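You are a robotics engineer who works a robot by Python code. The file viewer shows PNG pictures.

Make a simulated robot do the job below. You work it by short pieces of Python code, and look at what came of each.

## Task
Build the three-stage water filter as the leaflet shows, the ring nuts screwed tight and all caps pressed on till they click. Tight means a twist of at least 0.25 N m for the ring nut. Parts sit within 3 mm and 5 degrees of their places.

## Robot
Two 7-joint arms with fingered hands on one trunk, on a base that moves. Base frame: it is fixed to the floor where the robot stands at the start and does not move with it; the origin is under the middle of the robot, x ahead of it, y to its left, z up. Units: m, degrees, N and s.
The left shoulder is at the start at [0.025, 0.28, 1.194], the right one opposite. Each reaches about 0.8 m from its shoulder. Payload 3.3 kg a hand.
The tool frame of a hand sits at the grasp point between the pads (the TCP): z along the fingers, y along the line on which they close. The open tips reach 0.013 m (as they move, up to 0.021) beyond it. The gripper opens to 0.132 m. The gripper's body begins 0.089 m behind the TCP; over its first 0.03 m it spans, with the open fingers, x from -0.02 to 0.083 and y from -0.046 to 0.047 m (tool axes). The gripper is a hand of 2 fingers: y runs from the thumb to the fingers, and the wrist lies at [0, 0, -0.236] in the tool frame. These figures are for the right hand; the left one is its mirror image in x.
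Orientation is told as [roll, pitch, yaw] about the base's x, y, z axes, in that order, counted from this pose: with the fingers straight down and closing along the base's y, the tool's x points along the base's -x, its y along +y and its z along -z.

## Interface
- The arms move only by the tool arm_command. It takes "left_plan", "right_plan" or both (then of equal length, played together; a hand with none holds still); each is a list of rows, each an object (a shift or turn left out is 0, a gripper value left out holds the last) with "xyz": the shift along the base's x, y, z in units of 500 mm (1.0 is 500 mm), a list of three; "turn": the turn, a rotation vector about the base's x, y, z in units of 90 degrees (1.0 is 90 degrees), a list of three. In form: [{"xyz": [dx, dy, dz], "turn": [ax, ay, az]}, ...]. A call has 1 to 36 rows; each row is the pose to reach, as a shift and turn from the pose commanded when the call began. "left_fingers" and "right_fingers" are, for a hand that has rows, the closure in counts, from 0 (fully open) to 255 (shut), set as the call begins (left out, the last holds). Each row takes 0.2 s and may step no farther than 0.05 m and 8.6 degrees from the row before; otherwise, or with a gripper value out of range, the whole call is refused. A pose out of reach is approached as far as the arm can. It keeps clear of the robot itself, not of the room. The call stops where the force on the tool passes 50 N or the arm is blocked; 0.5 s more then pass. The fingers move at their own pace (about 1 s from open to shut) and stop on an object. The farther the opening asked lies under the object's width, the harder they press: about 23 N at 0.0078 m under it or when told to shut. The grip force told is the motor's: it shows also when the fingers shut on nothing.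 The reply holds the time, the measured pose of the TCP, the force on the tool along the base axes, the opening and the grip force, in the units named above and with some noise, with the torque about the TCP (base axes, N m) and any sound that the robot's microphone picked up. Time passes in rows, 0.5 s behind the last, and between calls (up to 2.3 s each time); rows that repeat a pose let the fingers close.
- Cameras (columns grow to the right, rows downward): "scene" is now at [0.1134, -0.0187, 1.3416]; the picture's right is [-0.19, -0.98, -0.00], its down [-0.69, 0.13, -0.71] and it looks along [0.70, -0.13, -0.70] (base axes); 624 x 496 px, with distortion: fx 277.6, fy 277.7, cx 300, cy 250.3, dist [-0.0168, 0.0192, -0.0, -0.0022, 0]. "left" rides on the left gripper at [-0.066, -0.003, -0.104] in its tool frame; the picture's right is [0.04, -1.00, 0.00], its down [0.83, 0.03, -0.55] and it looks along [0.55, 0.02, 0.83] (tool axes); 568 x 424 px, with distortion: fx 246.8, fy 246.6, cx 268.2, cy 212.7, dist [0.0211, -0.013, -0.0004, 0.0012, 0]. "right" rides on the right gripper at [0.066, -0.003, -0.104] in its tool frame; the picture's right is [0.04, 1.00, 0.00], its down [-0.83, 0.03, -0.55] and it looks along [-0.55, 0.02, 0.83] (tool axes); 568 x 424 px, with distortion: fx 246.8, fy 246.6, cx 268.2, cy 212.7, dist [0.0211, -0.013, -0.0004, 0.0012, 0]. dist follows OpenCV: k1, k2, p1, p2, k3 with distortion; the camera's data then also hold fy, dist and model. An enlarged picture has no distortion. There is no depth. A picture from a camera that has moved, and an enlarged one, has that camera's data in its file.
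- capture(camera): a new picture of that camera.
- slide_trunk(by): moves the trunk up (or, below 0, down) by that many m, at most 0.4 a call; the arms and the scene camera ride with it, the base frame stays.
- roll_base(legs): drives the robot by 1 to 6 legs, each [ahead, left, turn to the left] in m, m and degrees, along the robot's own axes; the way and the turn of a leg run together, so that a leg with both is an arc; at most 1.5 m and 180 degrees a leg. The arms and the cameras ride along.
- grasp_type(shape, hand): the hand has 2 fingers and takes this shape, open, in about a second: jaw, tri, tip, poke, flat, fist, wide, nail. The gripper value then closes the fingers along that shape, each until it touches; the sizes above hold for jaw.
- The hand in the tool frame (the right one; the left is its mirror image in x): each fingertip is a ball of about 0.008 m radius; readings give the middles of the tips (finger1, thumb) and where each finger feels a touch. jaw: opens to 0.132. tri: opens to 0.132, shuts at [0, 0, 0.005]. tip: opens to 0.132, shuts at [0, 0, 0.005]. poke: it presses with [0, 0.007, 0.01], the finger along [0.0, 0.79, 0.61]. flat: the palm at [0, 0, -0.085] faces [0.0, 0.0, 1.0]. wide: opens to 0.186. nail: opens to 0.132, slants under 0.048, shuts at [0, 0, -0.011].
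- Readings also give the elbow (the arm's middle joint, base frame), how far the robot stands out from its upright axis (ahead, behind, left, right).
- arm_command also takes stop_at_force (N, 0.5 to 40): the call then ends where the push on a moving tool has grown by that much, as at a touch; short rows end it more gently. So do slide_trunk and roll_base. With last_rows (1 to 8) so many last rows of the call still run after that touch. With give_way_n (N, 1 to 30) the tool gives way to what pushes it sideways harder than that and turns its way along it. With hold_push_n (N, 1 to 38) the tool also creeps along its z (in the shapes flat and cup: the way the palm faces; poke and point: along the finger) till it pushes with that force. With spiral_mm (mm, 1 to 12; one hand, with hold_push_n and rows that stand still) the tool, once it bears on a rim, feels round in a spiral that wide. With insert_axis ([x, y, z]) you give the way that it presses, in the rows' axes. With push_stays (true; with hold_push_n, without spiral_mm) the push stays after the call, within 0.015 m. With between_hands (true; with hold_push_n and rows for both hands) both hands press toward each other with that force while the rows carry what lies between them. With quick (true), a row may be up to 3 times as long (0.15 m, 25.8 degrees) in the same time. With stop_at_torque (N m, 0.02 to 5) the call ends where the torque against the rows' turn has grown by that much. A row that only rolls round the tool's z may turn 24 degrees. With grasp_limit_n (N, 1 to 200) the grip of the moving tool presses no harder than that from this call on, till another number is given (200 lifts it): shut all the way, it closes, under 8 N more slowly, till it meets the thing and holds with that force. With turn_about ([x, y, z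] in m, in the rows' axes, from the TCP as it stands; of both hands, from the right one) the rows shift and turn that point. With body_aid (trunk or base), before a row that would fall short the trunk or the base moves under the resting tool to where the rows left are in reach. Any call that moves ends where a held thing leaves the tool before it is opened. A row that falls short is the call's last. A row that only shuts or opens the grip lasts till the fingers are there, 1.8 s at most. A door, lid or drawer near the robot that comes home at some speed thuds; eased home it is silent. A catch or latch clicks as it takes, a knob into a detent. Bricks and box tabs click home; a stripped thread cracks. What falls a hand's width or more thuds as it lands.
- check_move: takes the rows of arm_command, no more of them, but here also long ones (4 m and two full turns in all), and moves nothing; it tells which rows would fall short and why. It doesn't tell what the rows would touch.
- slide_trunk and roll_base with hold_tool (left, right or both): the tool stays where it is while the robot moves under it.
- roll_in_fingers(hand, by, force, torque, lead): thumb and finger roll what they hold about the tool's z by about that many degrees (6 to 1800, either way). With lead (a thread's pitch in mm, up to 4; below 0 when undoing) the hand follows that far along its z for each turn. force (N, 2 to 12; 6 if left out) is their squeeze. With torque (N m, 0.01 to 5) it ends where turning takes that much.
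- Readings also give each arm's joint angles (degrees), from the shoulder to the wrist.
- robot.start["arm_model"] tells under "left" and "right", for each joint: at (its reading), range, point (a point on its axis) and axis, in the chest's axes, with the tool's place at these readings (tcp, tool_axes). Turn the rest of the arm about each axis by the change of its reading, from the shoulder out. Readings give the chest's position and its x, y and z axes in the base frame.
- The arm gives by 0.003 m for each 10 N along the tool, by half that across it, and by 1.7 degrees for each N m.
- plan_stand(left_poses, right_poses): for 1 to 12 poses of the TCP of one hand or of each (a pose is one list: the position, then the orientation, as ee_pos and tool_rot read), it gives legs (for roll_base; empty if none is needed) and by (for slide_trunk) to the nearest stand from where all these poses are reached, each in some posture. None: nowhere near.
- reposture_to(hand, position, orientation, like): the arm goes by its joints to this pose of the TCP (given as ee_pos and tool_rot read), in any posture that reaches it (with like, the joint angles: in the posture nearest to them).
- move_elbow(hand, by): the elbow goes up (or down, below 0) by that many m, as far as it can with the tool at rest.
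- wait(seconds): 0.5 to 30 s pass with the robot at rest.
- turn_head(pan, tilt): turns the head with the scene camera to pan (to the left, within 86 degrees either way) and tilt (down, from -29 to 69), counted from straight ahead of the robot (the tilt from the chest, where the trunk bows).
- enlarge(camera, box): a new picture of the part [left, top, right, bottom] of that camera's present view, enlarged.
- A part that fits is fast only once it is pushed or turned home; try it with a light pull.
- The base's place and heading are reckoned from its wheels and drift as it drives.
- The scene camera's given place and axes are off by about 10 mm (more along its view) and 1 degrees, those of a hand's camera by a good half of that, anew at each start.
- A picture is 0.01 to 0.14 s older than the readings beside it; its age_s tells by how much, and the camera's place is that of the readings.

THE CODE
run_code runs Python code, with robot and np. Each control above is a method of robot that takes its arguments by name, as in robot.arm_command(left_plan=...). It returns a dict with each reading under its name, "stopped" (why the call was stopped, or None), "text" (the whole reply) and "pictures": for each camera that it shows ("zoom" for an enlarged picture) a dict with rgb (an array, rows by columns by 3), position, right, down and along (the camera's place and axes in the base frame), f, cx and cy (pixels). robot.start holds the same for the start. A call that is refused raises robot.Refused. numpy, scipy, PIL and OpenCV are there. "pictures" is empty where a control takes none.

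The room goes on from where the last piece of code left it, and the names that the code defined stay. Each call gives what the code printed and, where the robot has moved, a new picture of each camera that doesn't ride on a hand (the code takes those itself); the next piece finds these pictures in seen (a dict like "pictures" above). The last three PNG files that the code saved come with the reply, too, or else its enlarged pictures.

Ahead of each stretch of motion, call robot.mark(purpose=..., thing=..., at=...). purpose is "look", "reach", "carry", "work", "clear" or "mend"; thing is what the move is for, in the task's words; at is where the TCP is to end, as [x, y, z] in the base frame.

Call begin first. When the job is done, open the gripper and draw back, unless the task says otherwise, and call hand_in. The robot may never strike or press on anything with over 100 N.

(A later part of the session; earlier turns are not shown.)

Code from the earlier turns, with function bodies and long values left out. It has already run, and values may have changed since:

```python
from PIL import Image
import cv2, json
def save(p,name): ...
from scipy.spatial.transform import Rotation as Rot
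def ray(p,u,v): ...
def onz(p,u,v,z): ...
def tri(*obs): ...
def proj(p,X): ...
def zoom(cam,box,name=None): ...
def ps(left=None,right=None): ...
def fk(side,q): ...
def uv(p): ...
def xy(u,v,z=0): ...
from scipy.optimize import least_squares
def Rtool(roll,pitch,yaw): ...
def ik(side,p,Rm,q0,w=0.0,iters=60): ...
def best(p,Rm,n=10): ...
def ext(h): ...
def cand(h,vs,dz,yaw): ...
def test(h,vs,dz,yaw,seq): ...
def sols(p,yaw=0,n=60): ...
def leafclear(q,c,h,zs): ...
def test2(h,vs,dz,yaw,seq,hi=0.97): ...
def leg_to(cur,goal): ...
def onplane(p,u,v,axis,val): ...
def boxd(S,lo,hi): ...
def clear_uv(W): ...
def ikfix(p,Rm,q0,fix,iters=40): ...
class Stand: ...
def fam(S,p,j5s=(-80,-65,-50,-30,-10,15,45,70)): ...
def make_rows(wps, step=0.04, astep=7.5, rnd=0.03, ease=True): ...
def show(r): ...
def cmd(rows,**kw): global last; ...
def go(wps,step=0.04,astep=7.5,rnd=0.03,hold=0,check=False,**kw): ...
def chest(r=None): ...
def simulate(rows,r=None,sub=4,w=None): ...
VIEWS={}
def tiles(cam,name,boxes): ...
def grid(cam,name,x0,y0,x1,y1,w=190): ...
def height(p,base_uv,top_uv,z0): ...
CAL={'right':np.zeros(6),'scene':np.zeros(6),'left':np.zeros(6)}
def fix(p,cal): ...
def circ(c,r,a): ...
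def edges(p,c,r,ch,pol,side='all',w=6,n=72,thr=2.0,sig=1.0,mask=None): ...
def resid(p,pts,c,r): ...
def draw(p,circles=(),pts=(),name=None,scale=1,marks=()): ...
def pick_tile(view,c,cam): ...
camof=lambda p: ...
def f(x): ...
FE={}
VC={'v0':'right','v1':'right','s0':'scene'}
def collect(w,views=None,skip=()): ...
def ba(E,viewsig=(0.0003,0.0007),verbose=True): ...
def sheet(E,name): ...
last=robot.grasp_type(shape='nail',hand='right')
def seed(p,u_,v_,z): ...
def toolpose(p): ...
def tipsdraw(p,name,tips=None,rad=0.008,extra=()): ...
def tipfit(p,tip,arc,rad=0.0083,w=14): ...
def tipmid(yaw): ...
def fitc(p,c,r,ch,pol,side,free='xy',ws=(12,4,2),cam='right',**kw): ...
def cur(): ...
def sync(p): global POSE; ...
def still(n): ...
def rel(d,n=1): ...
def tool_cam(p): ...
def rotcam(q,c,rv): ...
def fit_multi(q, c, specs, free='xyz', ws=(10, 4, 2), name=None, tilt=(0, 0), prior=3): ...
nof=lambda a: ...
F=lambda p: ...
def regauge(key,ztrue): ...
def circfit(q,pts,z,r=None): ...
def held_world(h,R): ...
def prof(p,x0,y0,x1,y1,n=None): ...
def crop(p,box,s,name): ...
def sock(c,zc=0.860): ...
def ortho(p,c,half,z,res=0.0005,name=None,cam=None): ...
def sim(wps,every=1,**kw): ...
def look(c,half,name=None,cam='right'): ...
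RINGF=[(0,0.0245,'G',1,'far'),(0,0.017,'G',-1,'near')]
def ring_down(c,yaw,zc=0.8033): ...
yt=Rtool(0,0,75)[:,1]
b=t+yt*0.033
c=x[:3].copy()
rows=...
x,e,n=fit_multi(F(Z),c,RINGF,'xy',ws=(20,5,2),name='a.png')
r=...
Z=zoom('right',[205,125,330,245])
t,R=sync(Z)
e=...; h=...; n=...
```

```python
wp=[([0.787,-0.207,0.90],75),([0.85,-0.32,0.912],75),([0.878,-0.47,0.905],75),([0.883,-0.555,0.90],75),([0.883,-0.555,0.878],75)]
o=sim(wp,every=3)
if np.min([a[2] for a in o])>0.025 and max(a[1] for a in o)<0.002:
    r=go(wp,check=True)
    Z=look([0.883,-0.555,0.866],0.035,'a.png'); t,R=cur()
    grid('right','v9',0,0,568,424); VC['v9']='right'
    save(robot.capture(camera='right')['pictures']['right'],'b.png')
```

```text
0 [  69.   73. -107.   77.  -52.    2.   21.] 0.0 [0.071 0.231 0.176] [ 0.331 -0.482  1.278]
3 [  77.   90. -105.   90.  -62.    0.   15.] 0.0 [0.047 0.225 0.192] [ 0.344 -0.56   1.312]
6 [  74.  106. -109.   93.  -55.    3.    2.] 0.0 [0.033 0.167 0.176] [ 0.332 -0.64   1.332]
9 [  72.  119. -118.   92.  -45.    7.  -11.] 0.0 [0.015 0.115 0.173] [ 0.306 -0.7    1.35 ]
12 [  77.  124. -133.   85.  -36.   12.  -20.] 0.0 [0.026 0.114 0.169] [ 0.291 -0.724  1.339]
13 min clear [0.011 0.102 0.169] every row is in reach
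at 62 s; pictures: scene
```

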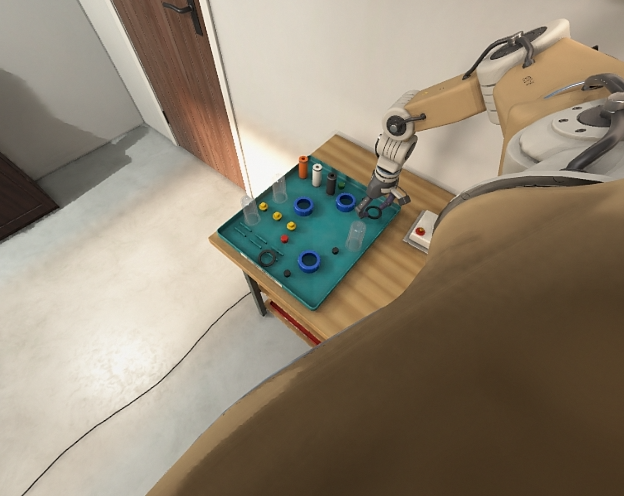

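```python
def sim_trunk(by,wps,every=2,**kw):
    o=simulate([{'xyz':[0,0,-by/0.5]}],sub=10); r2=dict(last); r2['right_joint angles']=o[-1][0]; r2['chest position']=np.array(last['chest position'])+[0,0,by]
    rows=make_rows(wps,**kw); o=simulate(rows,r2)
    for i,a in enumerate(o):
        if i%every==0 or i==len(o)-1: print(i,a[0].round(0),round(a[1],4),a[2].round(3),a[3].round(3))
    print('min clear',np.min([a[2] for a in o],0).round(3)); return o
for by in (-0.04,-0.06):
    print(by); sim_trunk(by,[([0.787,-0.207,0.885],75),([0.85,-0.32,0.895],75),([0.878,-0.47,0.895],75),([0.883,-0.555,0.895],75),([0.883,-0.555,0.855],75)])
```

```text
-0.04
0 [  75.   77. -105.   83.  -60.    0.   21.] 0.0 [0.099 0.257 0.146] [ 0.337 -0.498  1.255]
2 [  81.   89. -102.   91.  -68.   -1.   17.] 0.0 [0.086 0.253 0.152] [ 0.344 -0.551  1.274]
4 [  80.  100. -103.   92.  -67.    1.    8.] 0.0 [0.08  0.225 0.157] [ 0.34  -0.609  1.283]
6 [  79.  112. -105.   95.  -63.    2.   -1.] 0.0 [0.07  0.182 0.163] [ 0.324 -0.664  1.295]
8 [  77.  122. -109.   95.  -59.    5.  -11.] 0.0 [0.059 0.15  0.17 ] [ 0.301 -0.709  1.306]
10 [  76.  130. -114.   92.  -55.    8.  -22.] 0.0 [0.049 0.13  0.17 ] [ 0.275 -0.743  1.316]
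12 [  82.  129. -125.   86.  -49.    8.  -26.] 0.0 [0.073 0.153 0.16 ] [ 0.277 -0.744  1.292]
min clear [0.049 0.13  0.146]
-0.06
0 [  78.   79. -104.   85.  -65.   -0.   22.] 0.0 [0.114 0.271 0.129] [ 0.339 -0.505  1.242]
2 [  84.   90. -100.   92.  -73.   -1.   18.] 0.0 [0.104 0.265 0.133] [ 0.344 -0.556  1.257]
4 [  84.  102. -100.   94.  -73.    0.    7.] 0.0 [0.1   0.236 0.136] [ 0.339 -0.615  1.264]
6 [  82.  113. -102.   96.  -71.    1.   -2.] 0.0 [0.093 0.197 0.141] [ 0.32  -0.673  1.272]
8 [  81.  124. -104.   96.  -67.    3.  -13.] 0.0 [0.084 0.17  0.147] [ 0.295 -0.719  1.281]
10 [  80.  133. -108.   92.  -64.    6.  -25.] 0.0 [0.075 0.153 0.153] [ 0.266 -0.754  1.29 ]
12 [  85.  132. -118.   87.  -58.    6.  -30.] 0.0 [0.096 0.174 0.14 ] [ 0.266 -0.756  1.269]
min clear [0.075 0.153 0.129]
at 62 s; pictures: none, as the robot has not moved
```

```python
last=robot.slide_trunk(by=-0.04,hold_tool='right'); show(last); print(last['chest position'])
wp=[([0.787,-0.207,0.885],75),([0.85,-0.32,0.895],75),([0.878,-0.47,0.895],75),([0.883,-0.555,0.895],75),([0.883,-0.555,0.876],75)]
o=sim(wp,every=3)
if np.min([a[2] for a in o])>0.03 and max(a[1] for a in o)<0.002:
    r=go(wp,check=True)
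    Z=look([0.883,-0.555,0.866],0.035,'a.png'); t,R=cur()
    grid('right','v9',0,0,568,424); VC['v9']='right'
    save(robot.capture(camera='right')['pictures']['right'],'b.png')
```

```text
t 63.0 pos [ 0.7858 -0.2034  0.8255] rot [0.2, 0.2, 74.9] F [-0.7, 0.2, -0.1] T [0.02, 0.01, -0.01] gap 0.0414 gf 5.1
   q [72.0, 74.9, -106.4, 79.4, -55.4, 1.3, 21.1] elbow uv [ 0.334 -0.486  1.246] stopped None
   > right_touch: [[0.0023, 0.0251, -0.0044], [-0.0011, -0.0234, -0.0031]]
[0.2193, -0.489, 1.2856]
0 [  76.   78. -105.   83.  -60.    0.   21.] 0.0 [0.099 0.257 0.146] [ 0.337 -0.499  1.256]
3 [  80.   96. -103.   92.  -66.    0.   12.] 0.0 [0.082 0.24  0.155] [ 0.342 -0.587  1.279]
6 [  78.  113. -107.   95.  -61.    2.   -3.] 0.0 [0.067 0.175 0.165] [ 0.32  -0.672  1.298]
9 [  76.  127. -114.   92.  -54.    8.  -19.] 0.0 [0.05  0.133 0.171] [ 0.283 -0.734  1.315]
11 [  78.  130. -122.   88.  -49.    9.  -25.] 0.0 [0.058 0.138 0.169] [ 0.274 -0.746  1.307]
12 min clear [0.049 0.129 0.146] every row is in reach
t 66.6 pos [ 0.8829 -0.5562  0.8738] rot [-0.3, 0.1, 75.0] F [0.2, -0.2, 0.8] T [-0.01, 0.03, -0.01] gap 0.0401 gf 4.9
   q [77.9, 130.1, -120.7, 88.6, -49.6, 8.7, -25.0] elbow uv [ 0.27  -0.743  1.304] stopped None
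   > right_touch: [[0.002, 0.0253, -0.0018], [-0.0021, -0.0238, -0.0039]]
   > right joints allow a turn about the tool's z of: [210.0, -180.0]
at 67 s; pictures: scene, a.png, b.png
```

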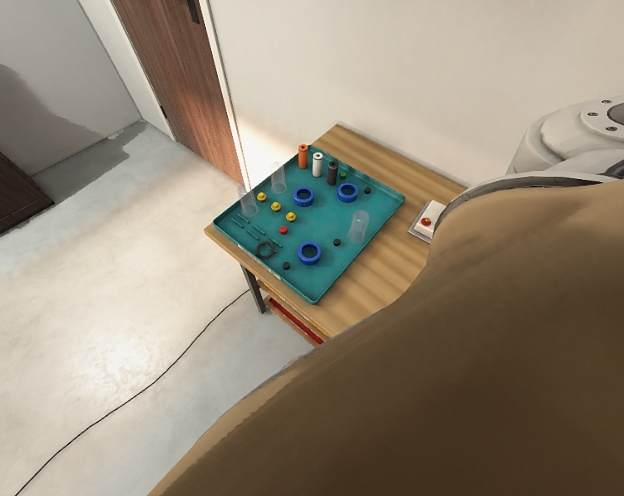

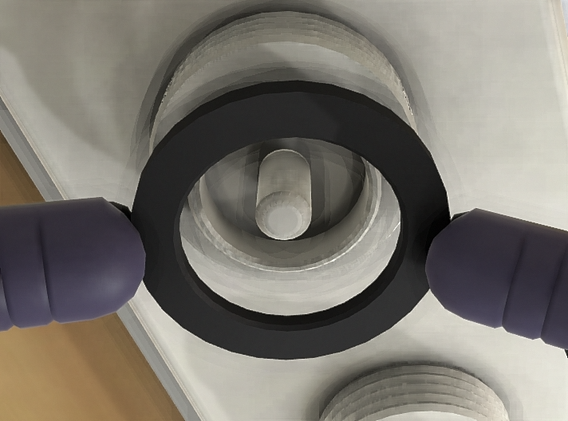

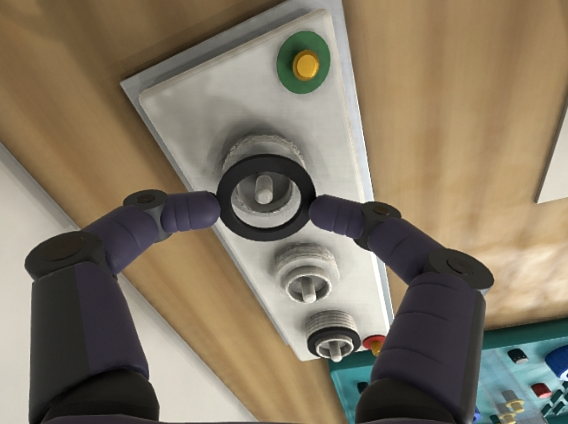

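```python
Zf=Z
P1=look([0.857,-0.381,0.86],0.03); P2=look([0.870,-0.468,0.86],0.03)
P3=pick_tile('v7',np.array([0.857,-0.381,0.86]),'right')
for rr in (0.0142,0.0145):
  for p,c in ((P1,[0.856,-0.381,0.862]),(P2,[0.869,-0.468,0.862]),(P3,[0.856,-0.381,0.862])):
    print(rr,fit_multi(F(p),c,[(0,rr,'L',1,'near')],'xy',ws=(16,5,2)))
def sock(c,zc=0.862):
    return [(np.r_[c,zc],0.0143),(np.r_[c,zc],0.0165),(np.r_[c,zc+0.009],0.003),(np.r_[c,zc-0.007],0.0245),(np.r_[c,0.8386],0.0245)]
a=draw(F(P1),sock(np.array([0.856,-0.381]))); b=draw(F(P2),sock(np.array([0.8695,-0.468]))); c_=draw(F(P3),sock(np.array([0.856,-0.381]))); d=draw(F(Zf),sock(np.array([0.883,-0.555])))
Image.fromarray(cv2.resize(np.vstack([np.hstack([a,b]),np.hstack([c_,d])]),None,fx=1.4,fy=1.4,interpolation=cv2.INTER_CUBIC)).save('a.png')
```

```text
0.0142 (array([ 0.8573, -0.3857,  0.862 ,  0.    ,  0.    ]), 0.22124226897995225, 22)
0.0142 (array([ 0.8702, -0.4708,  0.862 ,  0.    ,  0.    ]), 0.19751661183218644, 33)
0.0142 (array([ 0.8557, -0.3809,  0.862 ,  0.    ,  0.    ]), 0.36133447297514676, 31)
0.0145 (array([ 0.8575, -0.3855,  0.862 ,  0.    ,  0.    ]), 0.3382333345643741, 32)
0.0145 (array([ 0.8701, -0.4704,  0.862 ,  0.    ,  0.    ]), 0.1806041528527445, 31)
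0.0145 (array([ 0.856 , -0.3809,  0.862 ,  0.    ,  0.    ]), 0.3707295671087319, 31)
at 67 s; pictures: a.png
```

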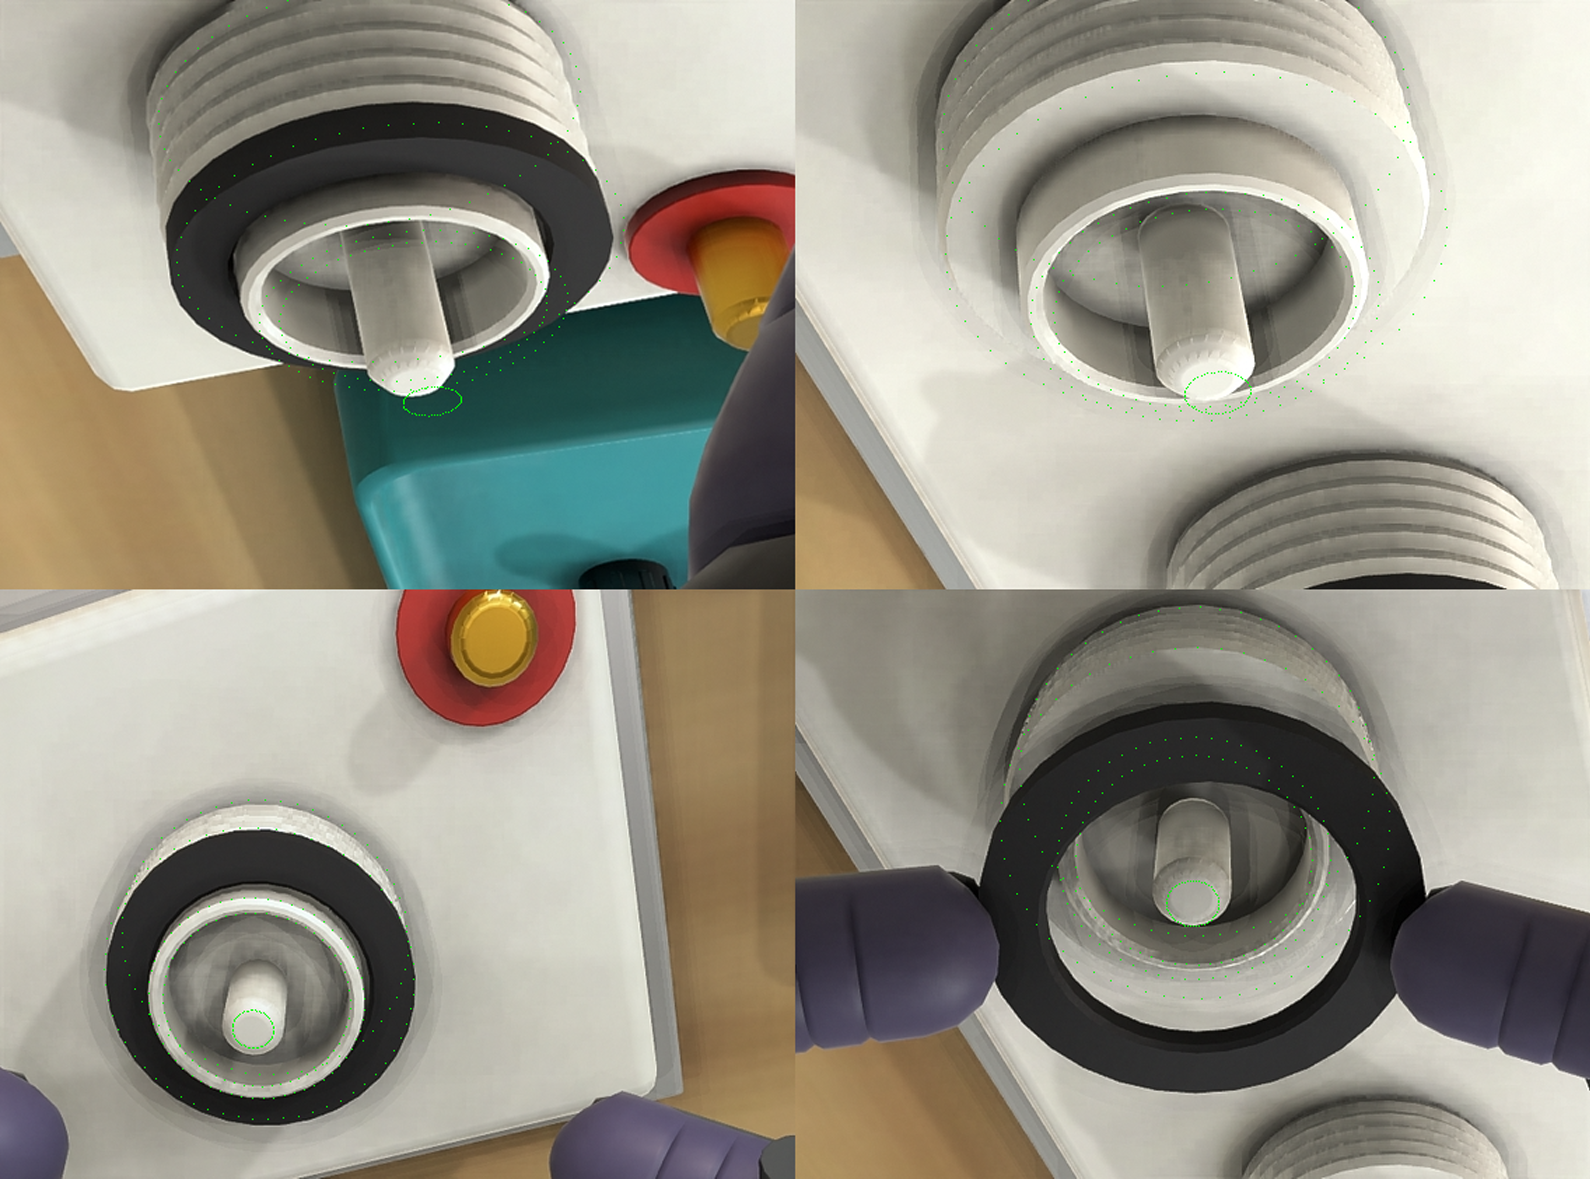

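```python
for k,c in (('s1',[0.857,-0.3813]),('s2',[0.8705,-0.468]),('s3',[0.884,-0.555])):
    FE[k]=dict(c=np.r_[c,0.860],r=0.0145,rk='col',ch='L',pol=1,side='near',zk='col')
gd=onz(F(robot.capture(camera='right')['pictures']['right']),303,62,0.8396); print(gd)
FE['gd']=dict(c=gd,r=0.013,rk='rd',ch='GR',pol=-1,side='near',zk='rd')
FE['rd']['side']='near'
USE={'v0':['nutB','y1','y2','red'],'v1':['nutA','nutB','nutC','g2o','g2i','y1','y2','red'],'s0':['nutA','nutB','nutC','g2o','g2i','red','g1o','g1i'],
'v2':['nutA','nutB','g2o','g2i','g1o','g1i'],'v3':['g2o','g2i'],'v4':['g1o','g1i','rd'],'v5':['g1i','rd','s1','s2','s3'],'v7':['g1i','g1o','rd','s1','s2','s3'],'v8':['g1o','g1i','nutA'],'v9':['gd','s1','s2']}
def collect(w):
    E=[]
    for vn,ks in USE.items():
        for k in ks:
            fe=FE[k]; cam=VC[vn]; p=pick_tile(vn,fe['c'],cam)
            if p is None: continue
            pts=edges(fix(p,CAL[cam]),fe['c'],fe['r'],fe['ch'],fe['pol'],fe['side'],w=w,n=48,thr=3)
            if len(pts)>=8: E.append((vn,k,p,pts))
    return E
for w in (8,4): E=collect(w); ba(E,viewsig=(0.0007,0.0012),verbose=False); regauge('g2o',0.8073)
E=collect(3); ba(E,viewsig=(0.0007,0.0012)); regauge('g2o',0.8073); sheet(E,'a.png'); print(CAL['right'])
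for k in ('s1','s2','s3','rd','gd','nutA','nutB','nutC','y1','y2','red'): print(k,FE[k]['c'])
```

```text
[ 0.8522 -0.6074  0.8396]
cal [  2.5547   2.4802   2.3797  -3.2327   1.3087  -1.0912  -2.6318  -3.7306  -6.8614 -10.0358  -0.5413   5.0274] 
 sd [0.3944 2.491  3.725  1.1239 1.2083 1.2693 1.6005 2.7823 4.0258 2.1471 2.1127 1.7902]
[('v0', 'nutB', 48, 0.13), ('v0', 'y1', 21, 0.14), ('v0', 'y2', 21, 0.09), ('v0', 'red', 22, 0.16), ('v1', 'nutA', 48, 0.1), ('v1', 'nutB', 47, 0.12), ('v1', 'nutC', 35, 0.4), ('v1', 'g2o', 22, 0.25), ('v1', 'g2i', 22, 0.12), ('v1', 'y1', 22, 0.12), ('v1', 'y2', 22, 0.08), ('v1', 'red', 22, 0.29), ('s0', 'nutA', 47, 0.23), ('s0', 'nutB', 45, 0.08), ('s0', 'nutC', 46, 0.22), ('s0', 'g2o', 22, 0.09), ('s0', 'g2i', 22, 0.12), ('s0', 'red', 22, 0.22), ('s0', 'g1o', 22, 0.27), ('s0', 'g1i', 22, 0.14), ('v2', 'nutA', 24, 0.15), ('v2', 'nutB', 15, 0.72), ('v2', 'g2o', 15, 0.19), ('v2', 'g2i', 9, 0.27), ('v2', 'g1o', 17, 0.13), ('v2', 'g1i', 14, 0.28), ('v3', 'g2o', 21, 0.23), ('v3', 'g2i', 16, 0.25), ('v4', 'g1o', 11, 0.44), ('v4', 'g1i', 16, 0.1), ('v4', 'rd', 21, 0.15), ('v5', 'g1i', 9, 0.06), ('v5', 'rd', 18, 0.1), ('v5', 's1', 9, 0.44), ('v5', 's3', 10, 0.11), ('v7', 'g1i', 21, 0.2), ('v7', 'g1o', 18, 0.31), ('v7', 'rd', 15, 0.14), ('v7', 's1', 21, 0.17), ('v7', 's2', 15, 0.54), ('v7', 's3', 20, 0.11), ('v8', 'g1o', 18, 0.21), ('v8', 'g1i', 17, 0.21), ('v8', 'nutA', 40, 0.13), ('v9', 'gd', 22, 0.14), ('v9', 's1', 18, 0.13), ('v9', 's2', 20, 0.13)]
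nutA [ 0.764  -0.1185  0.8255] 0.0206
nutB [ 0.6618 -0.0396  0.8255] 0.0206
nutC [ 0.5381 -0.1835  0.8255] 0.0206
g2o [ 0.674  -0.1432  0.8049] 0.0246
g2i [ 0.674  -0.1432  0.8049] 0.017
y0 [0.5755 0.0436 0.8184] 0.013
y1 [ 0.5794 -0.0124  0.8184] 0.013
y2 [ 0.5842 -0.068   0.8184] 0.013
red [ 0.5425 -0.0826  0.8151] 0.0102
g1o [ 0.8086 -0.2118  0.8049] 0.0246
g1i [ 0.8086 -0.2118  0.8049] 0.017
rd [ 0.8129 -0.341   0.8378] 0.0128
s1 [ 0.8574 -0.3807  0.8583] 0.0148
s2 [ 0.8701 -0.4675  0.8583] 0.0148
s3 [ 0.8825 -0.5554  0.8583] 0.0148
gd [ 0.8521 -0.6061  0.8378] 0.0128
{'s0': array([-0.01, -0.02, -0.03, -0.05, -0.  ,  0.03]), 'v0': array([-0.15, -0.21,  0.09,  0.19,  1.04, -0.07]), 'v1': array([ 0.42,  0.29, -0.14,  1.75,  0.37, -0.13]), 'v2': array([-0.73,  0.07, -0.69, -0.99, -1.24, -0.59]), 'v3': array([ 0.21,  0.11, -0.17,  0.54,  0.49,  0.27]), 'v4': array([-0.07,  0.25,  0.15, -0.25, -0.12,  0.18]), 'v5': array([-0.07, -0.74,  0.53,  0.23, -0.22, -0.54]), 'v7': array([ 0.36,  0.15,  0.3 , -0.58, -0.14,  0.23]), 'v8': array([-0.18, -0.39,  0.26,  0.19, -0.29,  0.99]), 'v9': array([ 0.13,  0.28, -0.38, -0.71,  0.06, -0.23])}
[ 0.0026  0.0038  0.0003 -0.0032  0.0013 -0.0011]
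s1 [ 0.8574 -0.3807  0.8608]
s2 [ 0.8701 -0.4675  0.8608]
s3 [ 0.8825 -0.5554  0.8608]
rd [ 0.8129 -0.341   0.8403]
gd [ 0.8521 -0.6061  0.8403]
nutA [ 0.764  -0.1185  0.8279]
nutB [ 0.6618 -0.0396  0.8279]
nutC [ 0.5381 -0.1835  0.8279]
y1 [ 0.5794 -0.0124  0.8208]
y2 [ 0.5842 -0.068   0.8208]
red [ 0.5425 -0.0826  0.8176]
at 67 s; pictures: a.png
```

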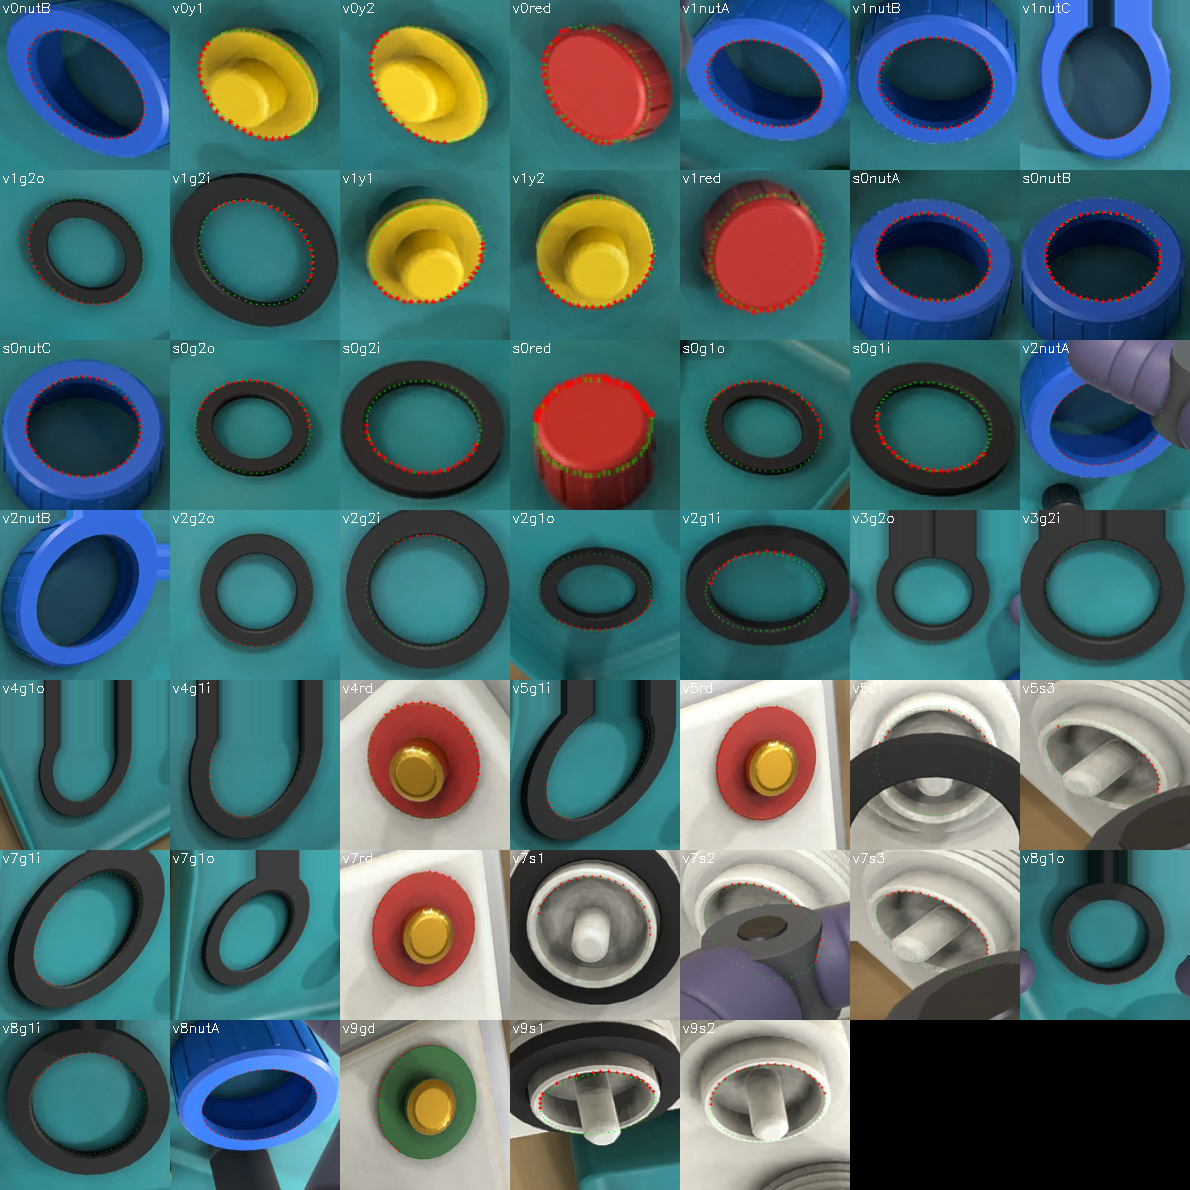

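```python
ZC=0.8606
for p,k in ((P3,'s1'),(P2,'s2'),(P1,'s1')):
    x,e,n=fit_multi(F(p),FE[k]['c'],[(0,0.0148,'L',1,'near')],'xy',ws=(12,4,2))
    y,e2,n2=fit_multi(F(p),x[:3]+[0,0,0.007],[(0,0.0046,'L',-1,'far')],'z',ws=(12,4,2)); print(x,e,y[2]-x[2],e2,n2)
SPG=[(0.0068,0.0046,'L',-1,'far')]
x,e,n=fit_multi(F(Zf),FE['s3']['c'],SPG,'xy',ws=(10,4,2),name='a.png'); print('spigot',x,e,n)
x2,e,n=fit_multi(F(Zf),x[:3],[(0,0.0148,'L',1,'far')],'xy',ws=(5,3,2)); print('collar',x2,e,n)
t,R=sync(Zf)
RING=[(0,0.0246,'L',1,'far',nof),(0,0.017,'L',-1,'near'),(-0.0027,0.0246,'L',1,'near',nof),(-0.0027,0.017,'L',-1,'far')]
h,e,n=fit_multi(tool_cam(Zf),[0,0.0005,0.004],RING,'xyzt',ws=(15,5,3),name='b.png'); print(h,e,n,t+held_world(h,R),t)
```

```text
[ 0.857  -0.381   0.8608  0.      0.    ] 0.20760506672490248 0.007808342934526702 0.9930765255796232 32
[ 0.8703 -0.4682  0.8608  0.      0.    ] 0.23855515252296314 0.00772541953709327 0.47380088672386433 25
[ 0.8577 -0.382   0.8608  0.      0.    ] 0.24757325906809893 0.008083405382883102 1.1253734068411987 18
spigot [ 0.8832 -0.5544  0.8608  0.      0.    ] 0.12239513802405429 33
collar [ 0.8823 -0.5541  0.8608  0.      0.    ] 0.42656553710873807 27
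[ 0.0006  0.0017  0.0036 -0.047   0.0158] 0.7547728665524952 113 [ 0.8816 -0.555   0.8764] [ 0.8831 -0.556   0.8728]
at 67 s; pictures: a.png, b.png
```

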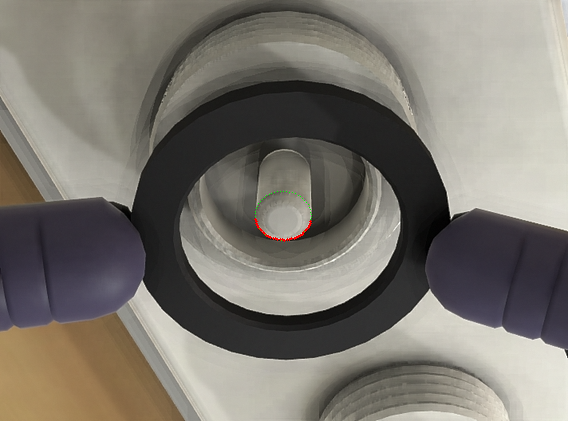

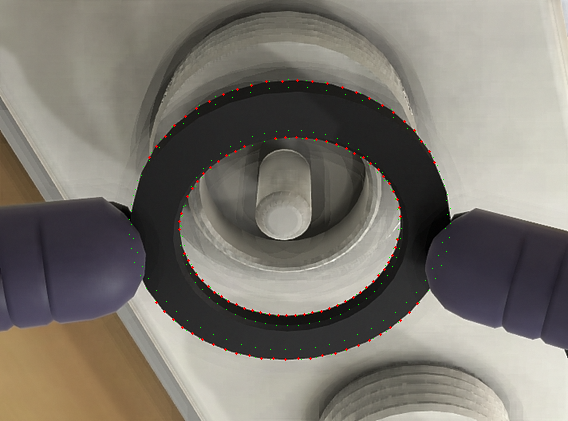

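```python
SPG=[(0.0078,0.0046,'L',-1,'far')]
def lower(d,zs,**kw):
    d=np.array([d[0],d[1],0.]); return cmd([{'xyz':((d+[0,0,-z])/0.5).tolist()} for z in zs],**kw)
r=lower([0.0014,0.0],(0.004,0.008,0.011,0.014,0.017,0.0195,0.022),stop_at_force=3)
Z=zoom('right',[205,125,330,245],'a.png'); t,R=sync(Z); print(t)
```

```text
t 68.5 pos [ 0.8846 -0.5572  0.8541] rot [-0.3, 0.0, 75.1] F [-0.4, 0.7, 1.0] T [0.06, 0.01, -0.03] gap 0.0403 gf 5.0
   q [81.4, 128.2, -126.0, 85.6, -47.0, 8.4, -25.6] elbow uv [ 0.275 -0.739  1.294] stopped None
   > right_touch: [[0.0018, 0.0251, -0.0035], [-0.0015, -0.0225, -0.004]]
   > right joints allow a turn about the tool's z of: [220.0, -180.0]
[ 0.884  -0.5557  0.8531]
at 68 s; pictures: scene, a.png
```

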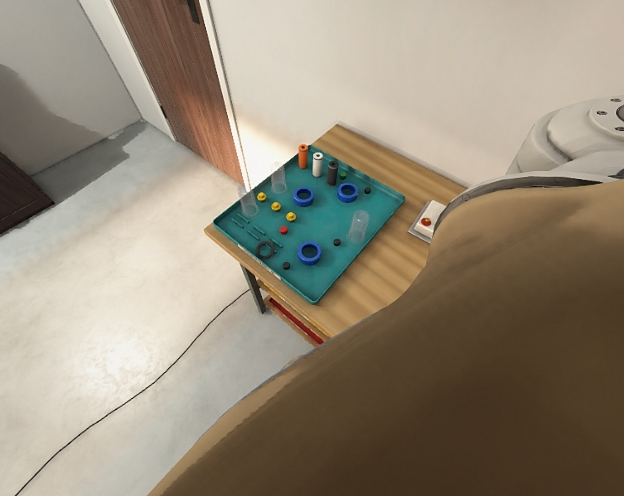

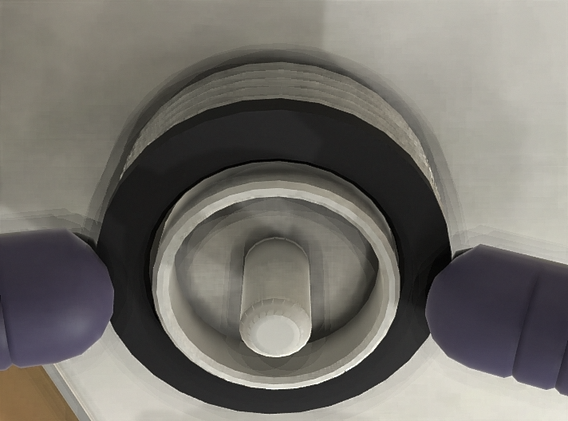

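```python
robot.mark(purpose='clear',thing='sealing ring on the far socket',at=[0.882,-0.55,0.895])
t,R=cur()
r=cmd(still(1)+make_rows([([t[0],t[1],0.88],75),([0.882,-0.55,0.895],75)],step=0.03),right_fingers=150)
Z=look(FE['s3']['c'],0.035,'a.png')
g3=np.array([0.4649,-0.0968,0.8145])
Zs=look(g3,0.06,cam='scene')
p0=pick_tile('v0',g3,'right'); p1=pick_tile('v1',g3,'right')
Image.fromarray(np.hstack([p0['rgb'],p1['rgb']])).save('b.png'); save(Zs,'c.png')
GR=[(0,0.0246,'G',1,'far'),(0,0.017,'G',-1,'near'),(-0.0027,0.0246,'G',1,'near'),(-0.0027,0.017,'G',-1,'far')]
for p in (p0,p1,Zs): print(fit_multi(F(p),g3,GR,'xyzt',ws=(16,8,4,2),prior=1))
```

```text
t 70.3 pos [ 0.8838 -0.5499  0.8944] rot [0.0, 0.0, 75.0] F [0.2, 0.3, -0.2] T [0.01, 0.01, 0.02] gap 0.0541 gf 0.0
   q [74.0, 131.0, -115.6, 90.9, -51.4, 10.2, -23.5] elbow uv [ 0.27  -0.743  1.319] stopped None
   > right joints allow a turn about the tool's z of: [210.0, -180.0]
(array([ 0.4675, -0.0935,  0.8093,  0.068 , -0.131 ]), 0.19465551766483025, 101)
(array([ 0.4673, -0.096 ,  0.8212, -0.0845, -0.0647]), 0.5958063954941261, 71)
(array([ 0.4682, -0.0917,  0.806 ,  0.9353, -0.3092]), 0.22138192842984805, 119)
at 70 s; pictures: scene, a.png, b.png, c.png
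```

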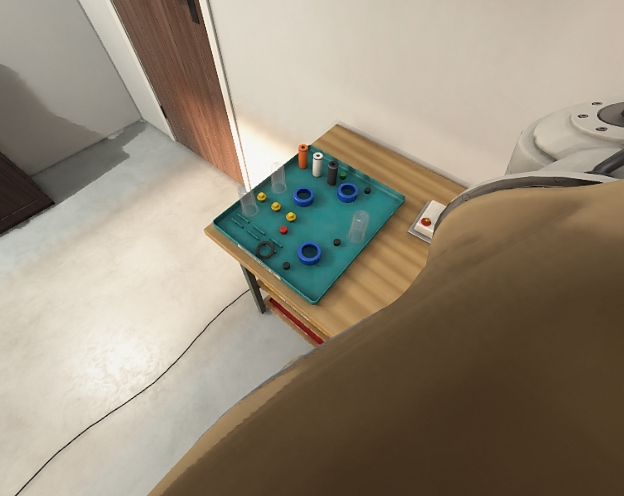

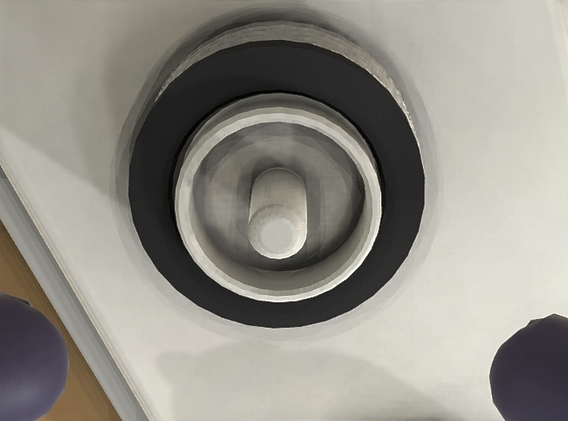

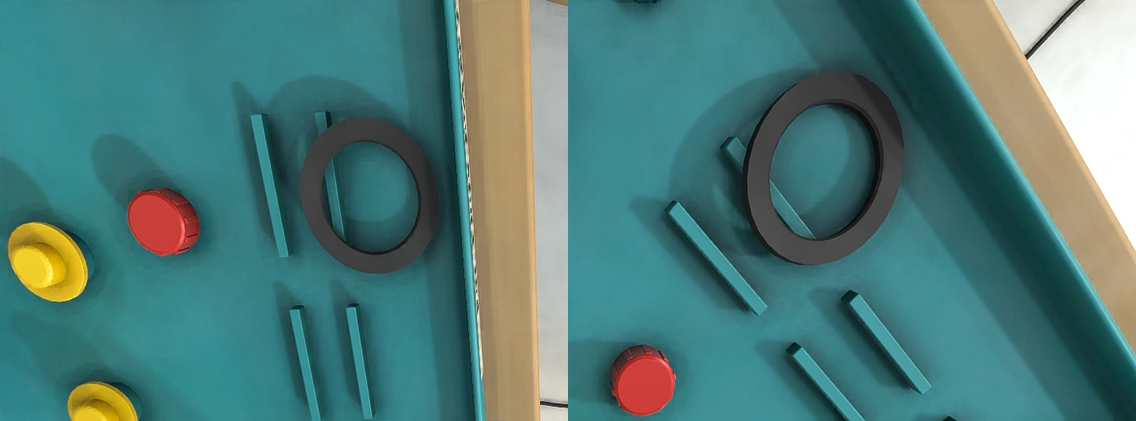

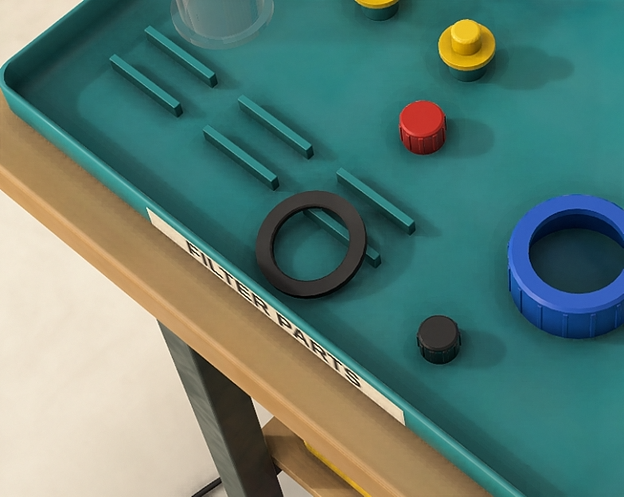

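```python
def fit_views(qs,c,specs,free='xyzt',ws=(16,8,4,2),tilt=(0,0),prior=1,name=None):
    x=np.r_[c,tilt]; m=np.array(['x' in free,'y' in free,'z' in free,'t' in free,'t' in free],float); sc=np.array([1,1,1,.05,.05])
    cam=lambda q,x:rotcam(q,x[:3],[x[3],x[4],0])
    for w in ws:
        P_=[[edges(cam(q,x),x[:3]+[0,0,s[0]],s[1],s[2],s[3],s[4],w=w,mask=s[5] if len(s)>5 else None) for s in specs] for q in qs]
        def f(d):
            y=x+d*m
            return np.concatenate([resid(cam(q,y),pp,y[:3]+[0,0,s[0]],s[1]) for q,Pq in zip(qs,P_) for s,pp in zip(specs,Pq) if len(pp)]+[d*sc*prior])
        s_=least_squares(f,np.zeros(5),x_scale=[.001,.001,.001,.02,.02],loss='soft_l1',f_scale=0.4); x=x+s_.x*m
    if name:
        ims=[cv2.resize(draw(cam(q,x),[(x[:3]+[0,0,s[0]],s[1]) for s in specs],Pq),(568,421)) for q,Pq in zip(qs,P_)]; Image.fromarray(np.hstack(ims)).save(name)
    return x,float(np.median(np.abs(s_.fun[:-5])))
x,e=fit_views([F(p0),F(p1),F(Zs)],[0.467,-0.095,0.815],GR,tilt=(0,-0.15),name='a.png'); print(x,e,uv(x[:3]),np.degrees(x[3:]))
G3=x.copy(); nrm=Rot.from_rotvec([x[3],x[4],0]).apply([0,0,1]); print('normal',nrm)
for nm,a,b in (('ribA end',(323,112),(731-568,140)),('ribB end',(259,114),(673-568,203)),('ribB end2',(283,256),(762-568,311)),('rib2 end',(352,306),(850-568,293))):
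    X,e=tri((F(p0),*a),(F(p1),*b)); print(nm,X,uv(X),e)
print('wall',[uv(onz(F(p0),*a,0.822)) for a in ((445,20),(462,260))], 'capC',onz(F(Zs),438,331,0.8176),uv(onz(F(Zs),438,331,0.8176)))
```

```text
[ 0.4667 -0.0936  0.8124  0.0152 -0.2247] 0.5508801317219422 [ 0.0587 -0.1786  0.8124] [  0.8733 -12.8749]
normal [-0.2228 -0.0151  0.9747]
ribA end [ 0.4819 -0.1184  0.8088] [ 0.0712 -0.2049  0.8088] [0.0002, 0.0002]
ribB end [ 0.5039 -0.1169  0.8086] [ 0.0932 -0.2056  0.8086] [0.0003, 0.0003]
ribB end2 [ 0.501  -0.0733  0.8109] [ 0.0948 -0.1619  0.8109] [0.0001, 0.0001]
rib2 end [ 0.4771 -0.0571  0.808 ] [ 0.0727 -0.1434  0.808 ] [0.0007, 0.0007]
wall [array([ 0.0255, -0.2253,  0.822 ]), array([ 0.0272, -0.1583,  0.822 ])] capC [ 0.4743 -0.1656  0.8176] [ 0.0588 -0.2509  0.8176]
at 70 s; pictures: a.png
```

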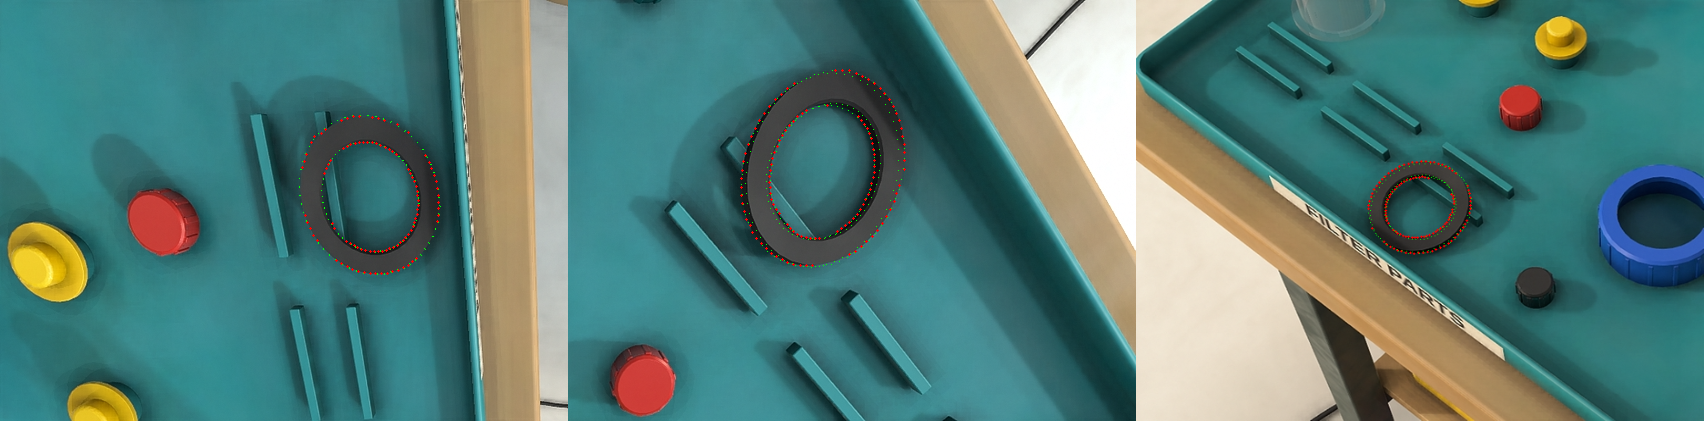

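```python
p=max(VIEWS['v8'],key=lambda p:-abs(proj(tool_cam(p),[0,-0.055,0.02])[0]-[284,210]).sum()); q=tool_cam(p)
def side(q,x0,name=None):
    g=np.arange(0,0.11,0.0002); Y,Zz=np.meshgrid(-g,g[::-1]-0.01); P_=np.stack([np.full(Y.size,x0),Y.ravel(),Zz.ravel()],1); x=proj(q,P_).astype(np.float32); n=len(g)
    im=cv2.remap(q['rgb'],x[:,0].reshape(n,n),x[:,1].reshape(n,n),cv2.INTER_CUBIC)
    for i in range(0,n,50): im[i,::4]=(255,255,0); im[::4,i]=(255,255,0)
    return im
Image.fromarray(np.hstack([side(q,0.0),side(q,-0.010)])).save('a.png')
```

```text
at 70 s; pictures: a.png
```

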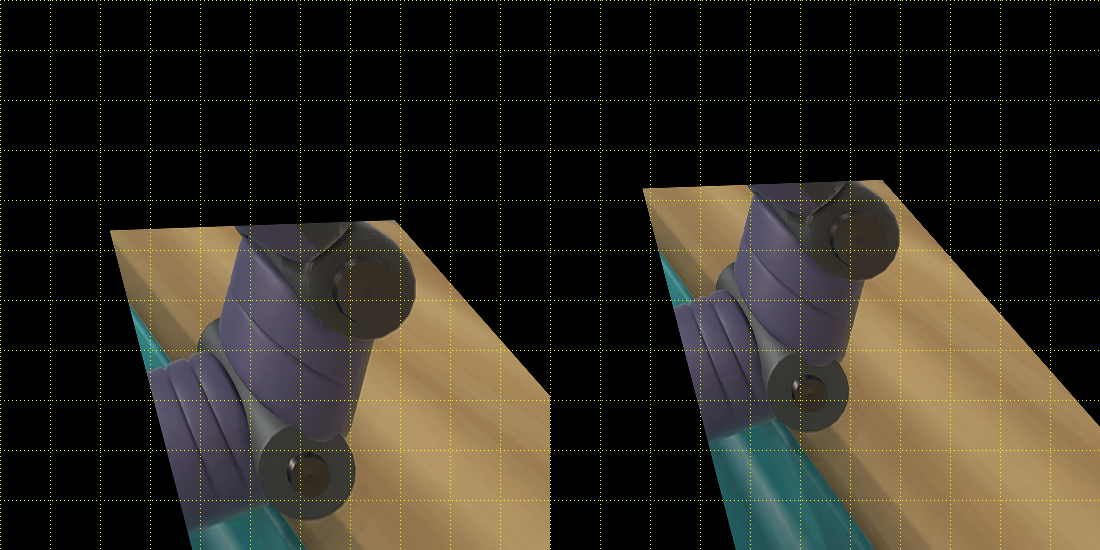

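```python
Rg=Rot.from_rotvec([G3[3],G3[4],0]).as_matrix()@Rtool(0,0,5)
hov=G3[:3]+nrm*0.018
wp=[([0.865,-0.38,0.90],62),([0.80,-0.23,0.90],48),([0.70,-0.135,0.915],35),([0.55,-0.10,0.895],Rot.from_rotvec([0,-0.1,0]).as_matrix()@Rtool(0,0,15)),(G3[:3]+nrm*0.05,Rg),(hov,Rg)]
o=sim(wp,every=3,rnd=0.04)
robot.mark(purpose='reach',thing='third sealing ring',at=(G3[:3]-nrm*0.006).tolist())
if np.min([a[2] for a in o])>0.03 and max(a[1] for a in o)<0.002:
    r=go(wp,check=True,rnd=0.04,right_fingers=160,hold=1); print(r['right_fingertips'])
    Z=look(G3[:3],0.04); t,R=cur()
    x,e,n=fit_multi(F(Z),G3[:3],GR,'xy',ws=(20,5,2),tilt=G3[3:],name='a.png'); print(x,e,n,R.T@(x[:3]-t))
    print(fit_multi(F(Z),x[:3],GR,'xyzt',ws=(5,2),tilt=G3[3:]))
    save(robot.capture(camera='right')['pictures']['right'],'b.png')
```

```text
0 [  74.  129. -113.   93.  -53.    8.  -18.] 0.0 [0.05  0.132 0.17 ] [ 0.278 -0.74   1.315]
3 [  77.  115. -105.   96.  -63.    3.    7.] 0.0 [0.069 0.172 0.162] [ 0.317 -0.681  1.296]
6 [  81.   98. -101.   95.  -69.   -1.   33.] 0.0 [0.085 0.234 0.151] [ 0.342 -0.601  1.278]
9 [ 83.  80. -99.  92. -74.  -2.  58.] 0.0 [0.093 0.259 0.147] [ 0.34  -0.509  1.267]
12 [ 84.  63. -96.  92. -79.  -4.  88.] 0.0 [0.1   0.259 0.153] [ 0.312 -0.424  1.26 ]
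15 [ 81.  42. -95.  92. -84. -11. 125.] 0.0 [0.122 0.259 0.164] [ 0.247 -0.343  1.242]
18 [  78.   16. -103.   77.  -83.  -15.  148.] 0.0 [0.179 0.259 0.178] [ 0.134 -0.285  1.212]
19 [  76.   16. -104.   75.  -80.  -16.  146.] 0.0 [0.181 0.259 0.177] [ 0.133 -0.287  1.204]
20 min clear [0.05  0.132 0.147] every row is in reach
t 75.0 pos [ 0.4605 -0.0945  0.8301] rot [-0.4, -12.8, 5.0] F [-0.2, -0.8, -0.8] T [-0.03, 0.02, 0.01] gap 0.0495 gf 0.1
   q [82.6, 15.0, -116.3, 79.3, -72.2, -8.4, 152.1] elbow uv [ 0.126 -0.278  1.229] stopped None
   > right joints allow a turn about the tool's z of: [20.0, -340.0]
[[0.0001, 0.032, -0.0101], [0.0004, -0.0343, -0.0109]]
[ 0.466  -0.0942  0.8124  0.0152 -0.2247] 0.7916677813581966 95 [-0.0022  0.0006  0.0187]
(array([ 0.4661, -0.0942,  0.8121,  0.0179, -0.2617]), 0.4397955236248648, 103)
at 75 s; pictures: scene, a.png, b.png
```

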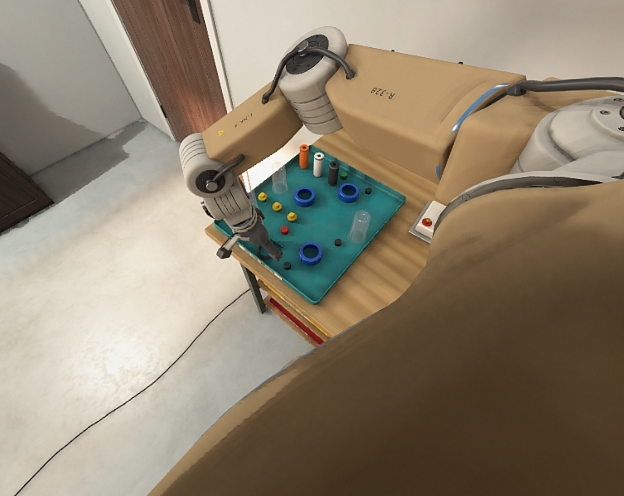

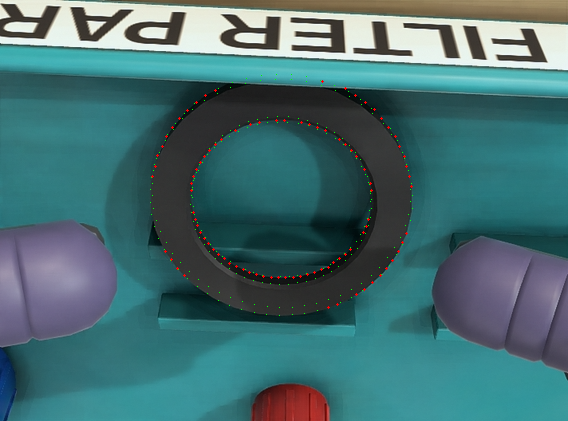

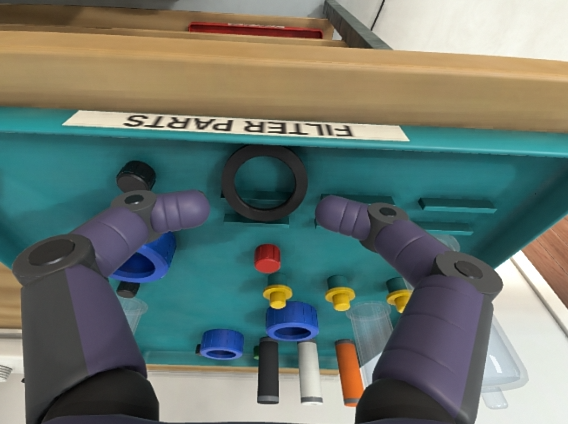

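```python
c=np.array([0.4661,-0.0942,0.8122]); T=c-nrm*0.006+Rg[:,1]*0.0003
r=go([(c+nrm*0.006,Rg),(T,Rg)],step=0.008,rnd=0.003,stop_at_force=3)
Z=zoom('right',[185,115,350,265]); t,R=sync(Z)
h,e,n=fit_multi(tool_cam(Z),[0,0.0005,0.006],GR,'xyzt',ws=(15,5,3),name='a.png'); print(h,e,n)
```

```text
t 76.6 pos [ 0.4682 -0.0919  0.8063] rot [-0.2, -13.1, 5.2] F [-0.1, -0.6, 0.0] T [0.02, 0.01, -0.01] gap 0.0495 gf 0.1
   q [79.6, 14.4, -117.7, 75.0, -69.3, -9.6, 149.1] elbow uv [ 0.128 -0.281  1.216] stopped None
   > right joints allow a turn about the tool's z of: [30.0, -330.0]
[ 0.     -0.0013  0.0058 -0.0021 -0.0275] 0.5197654504257704 93
at 77 s; pictures: scene, a.png
```

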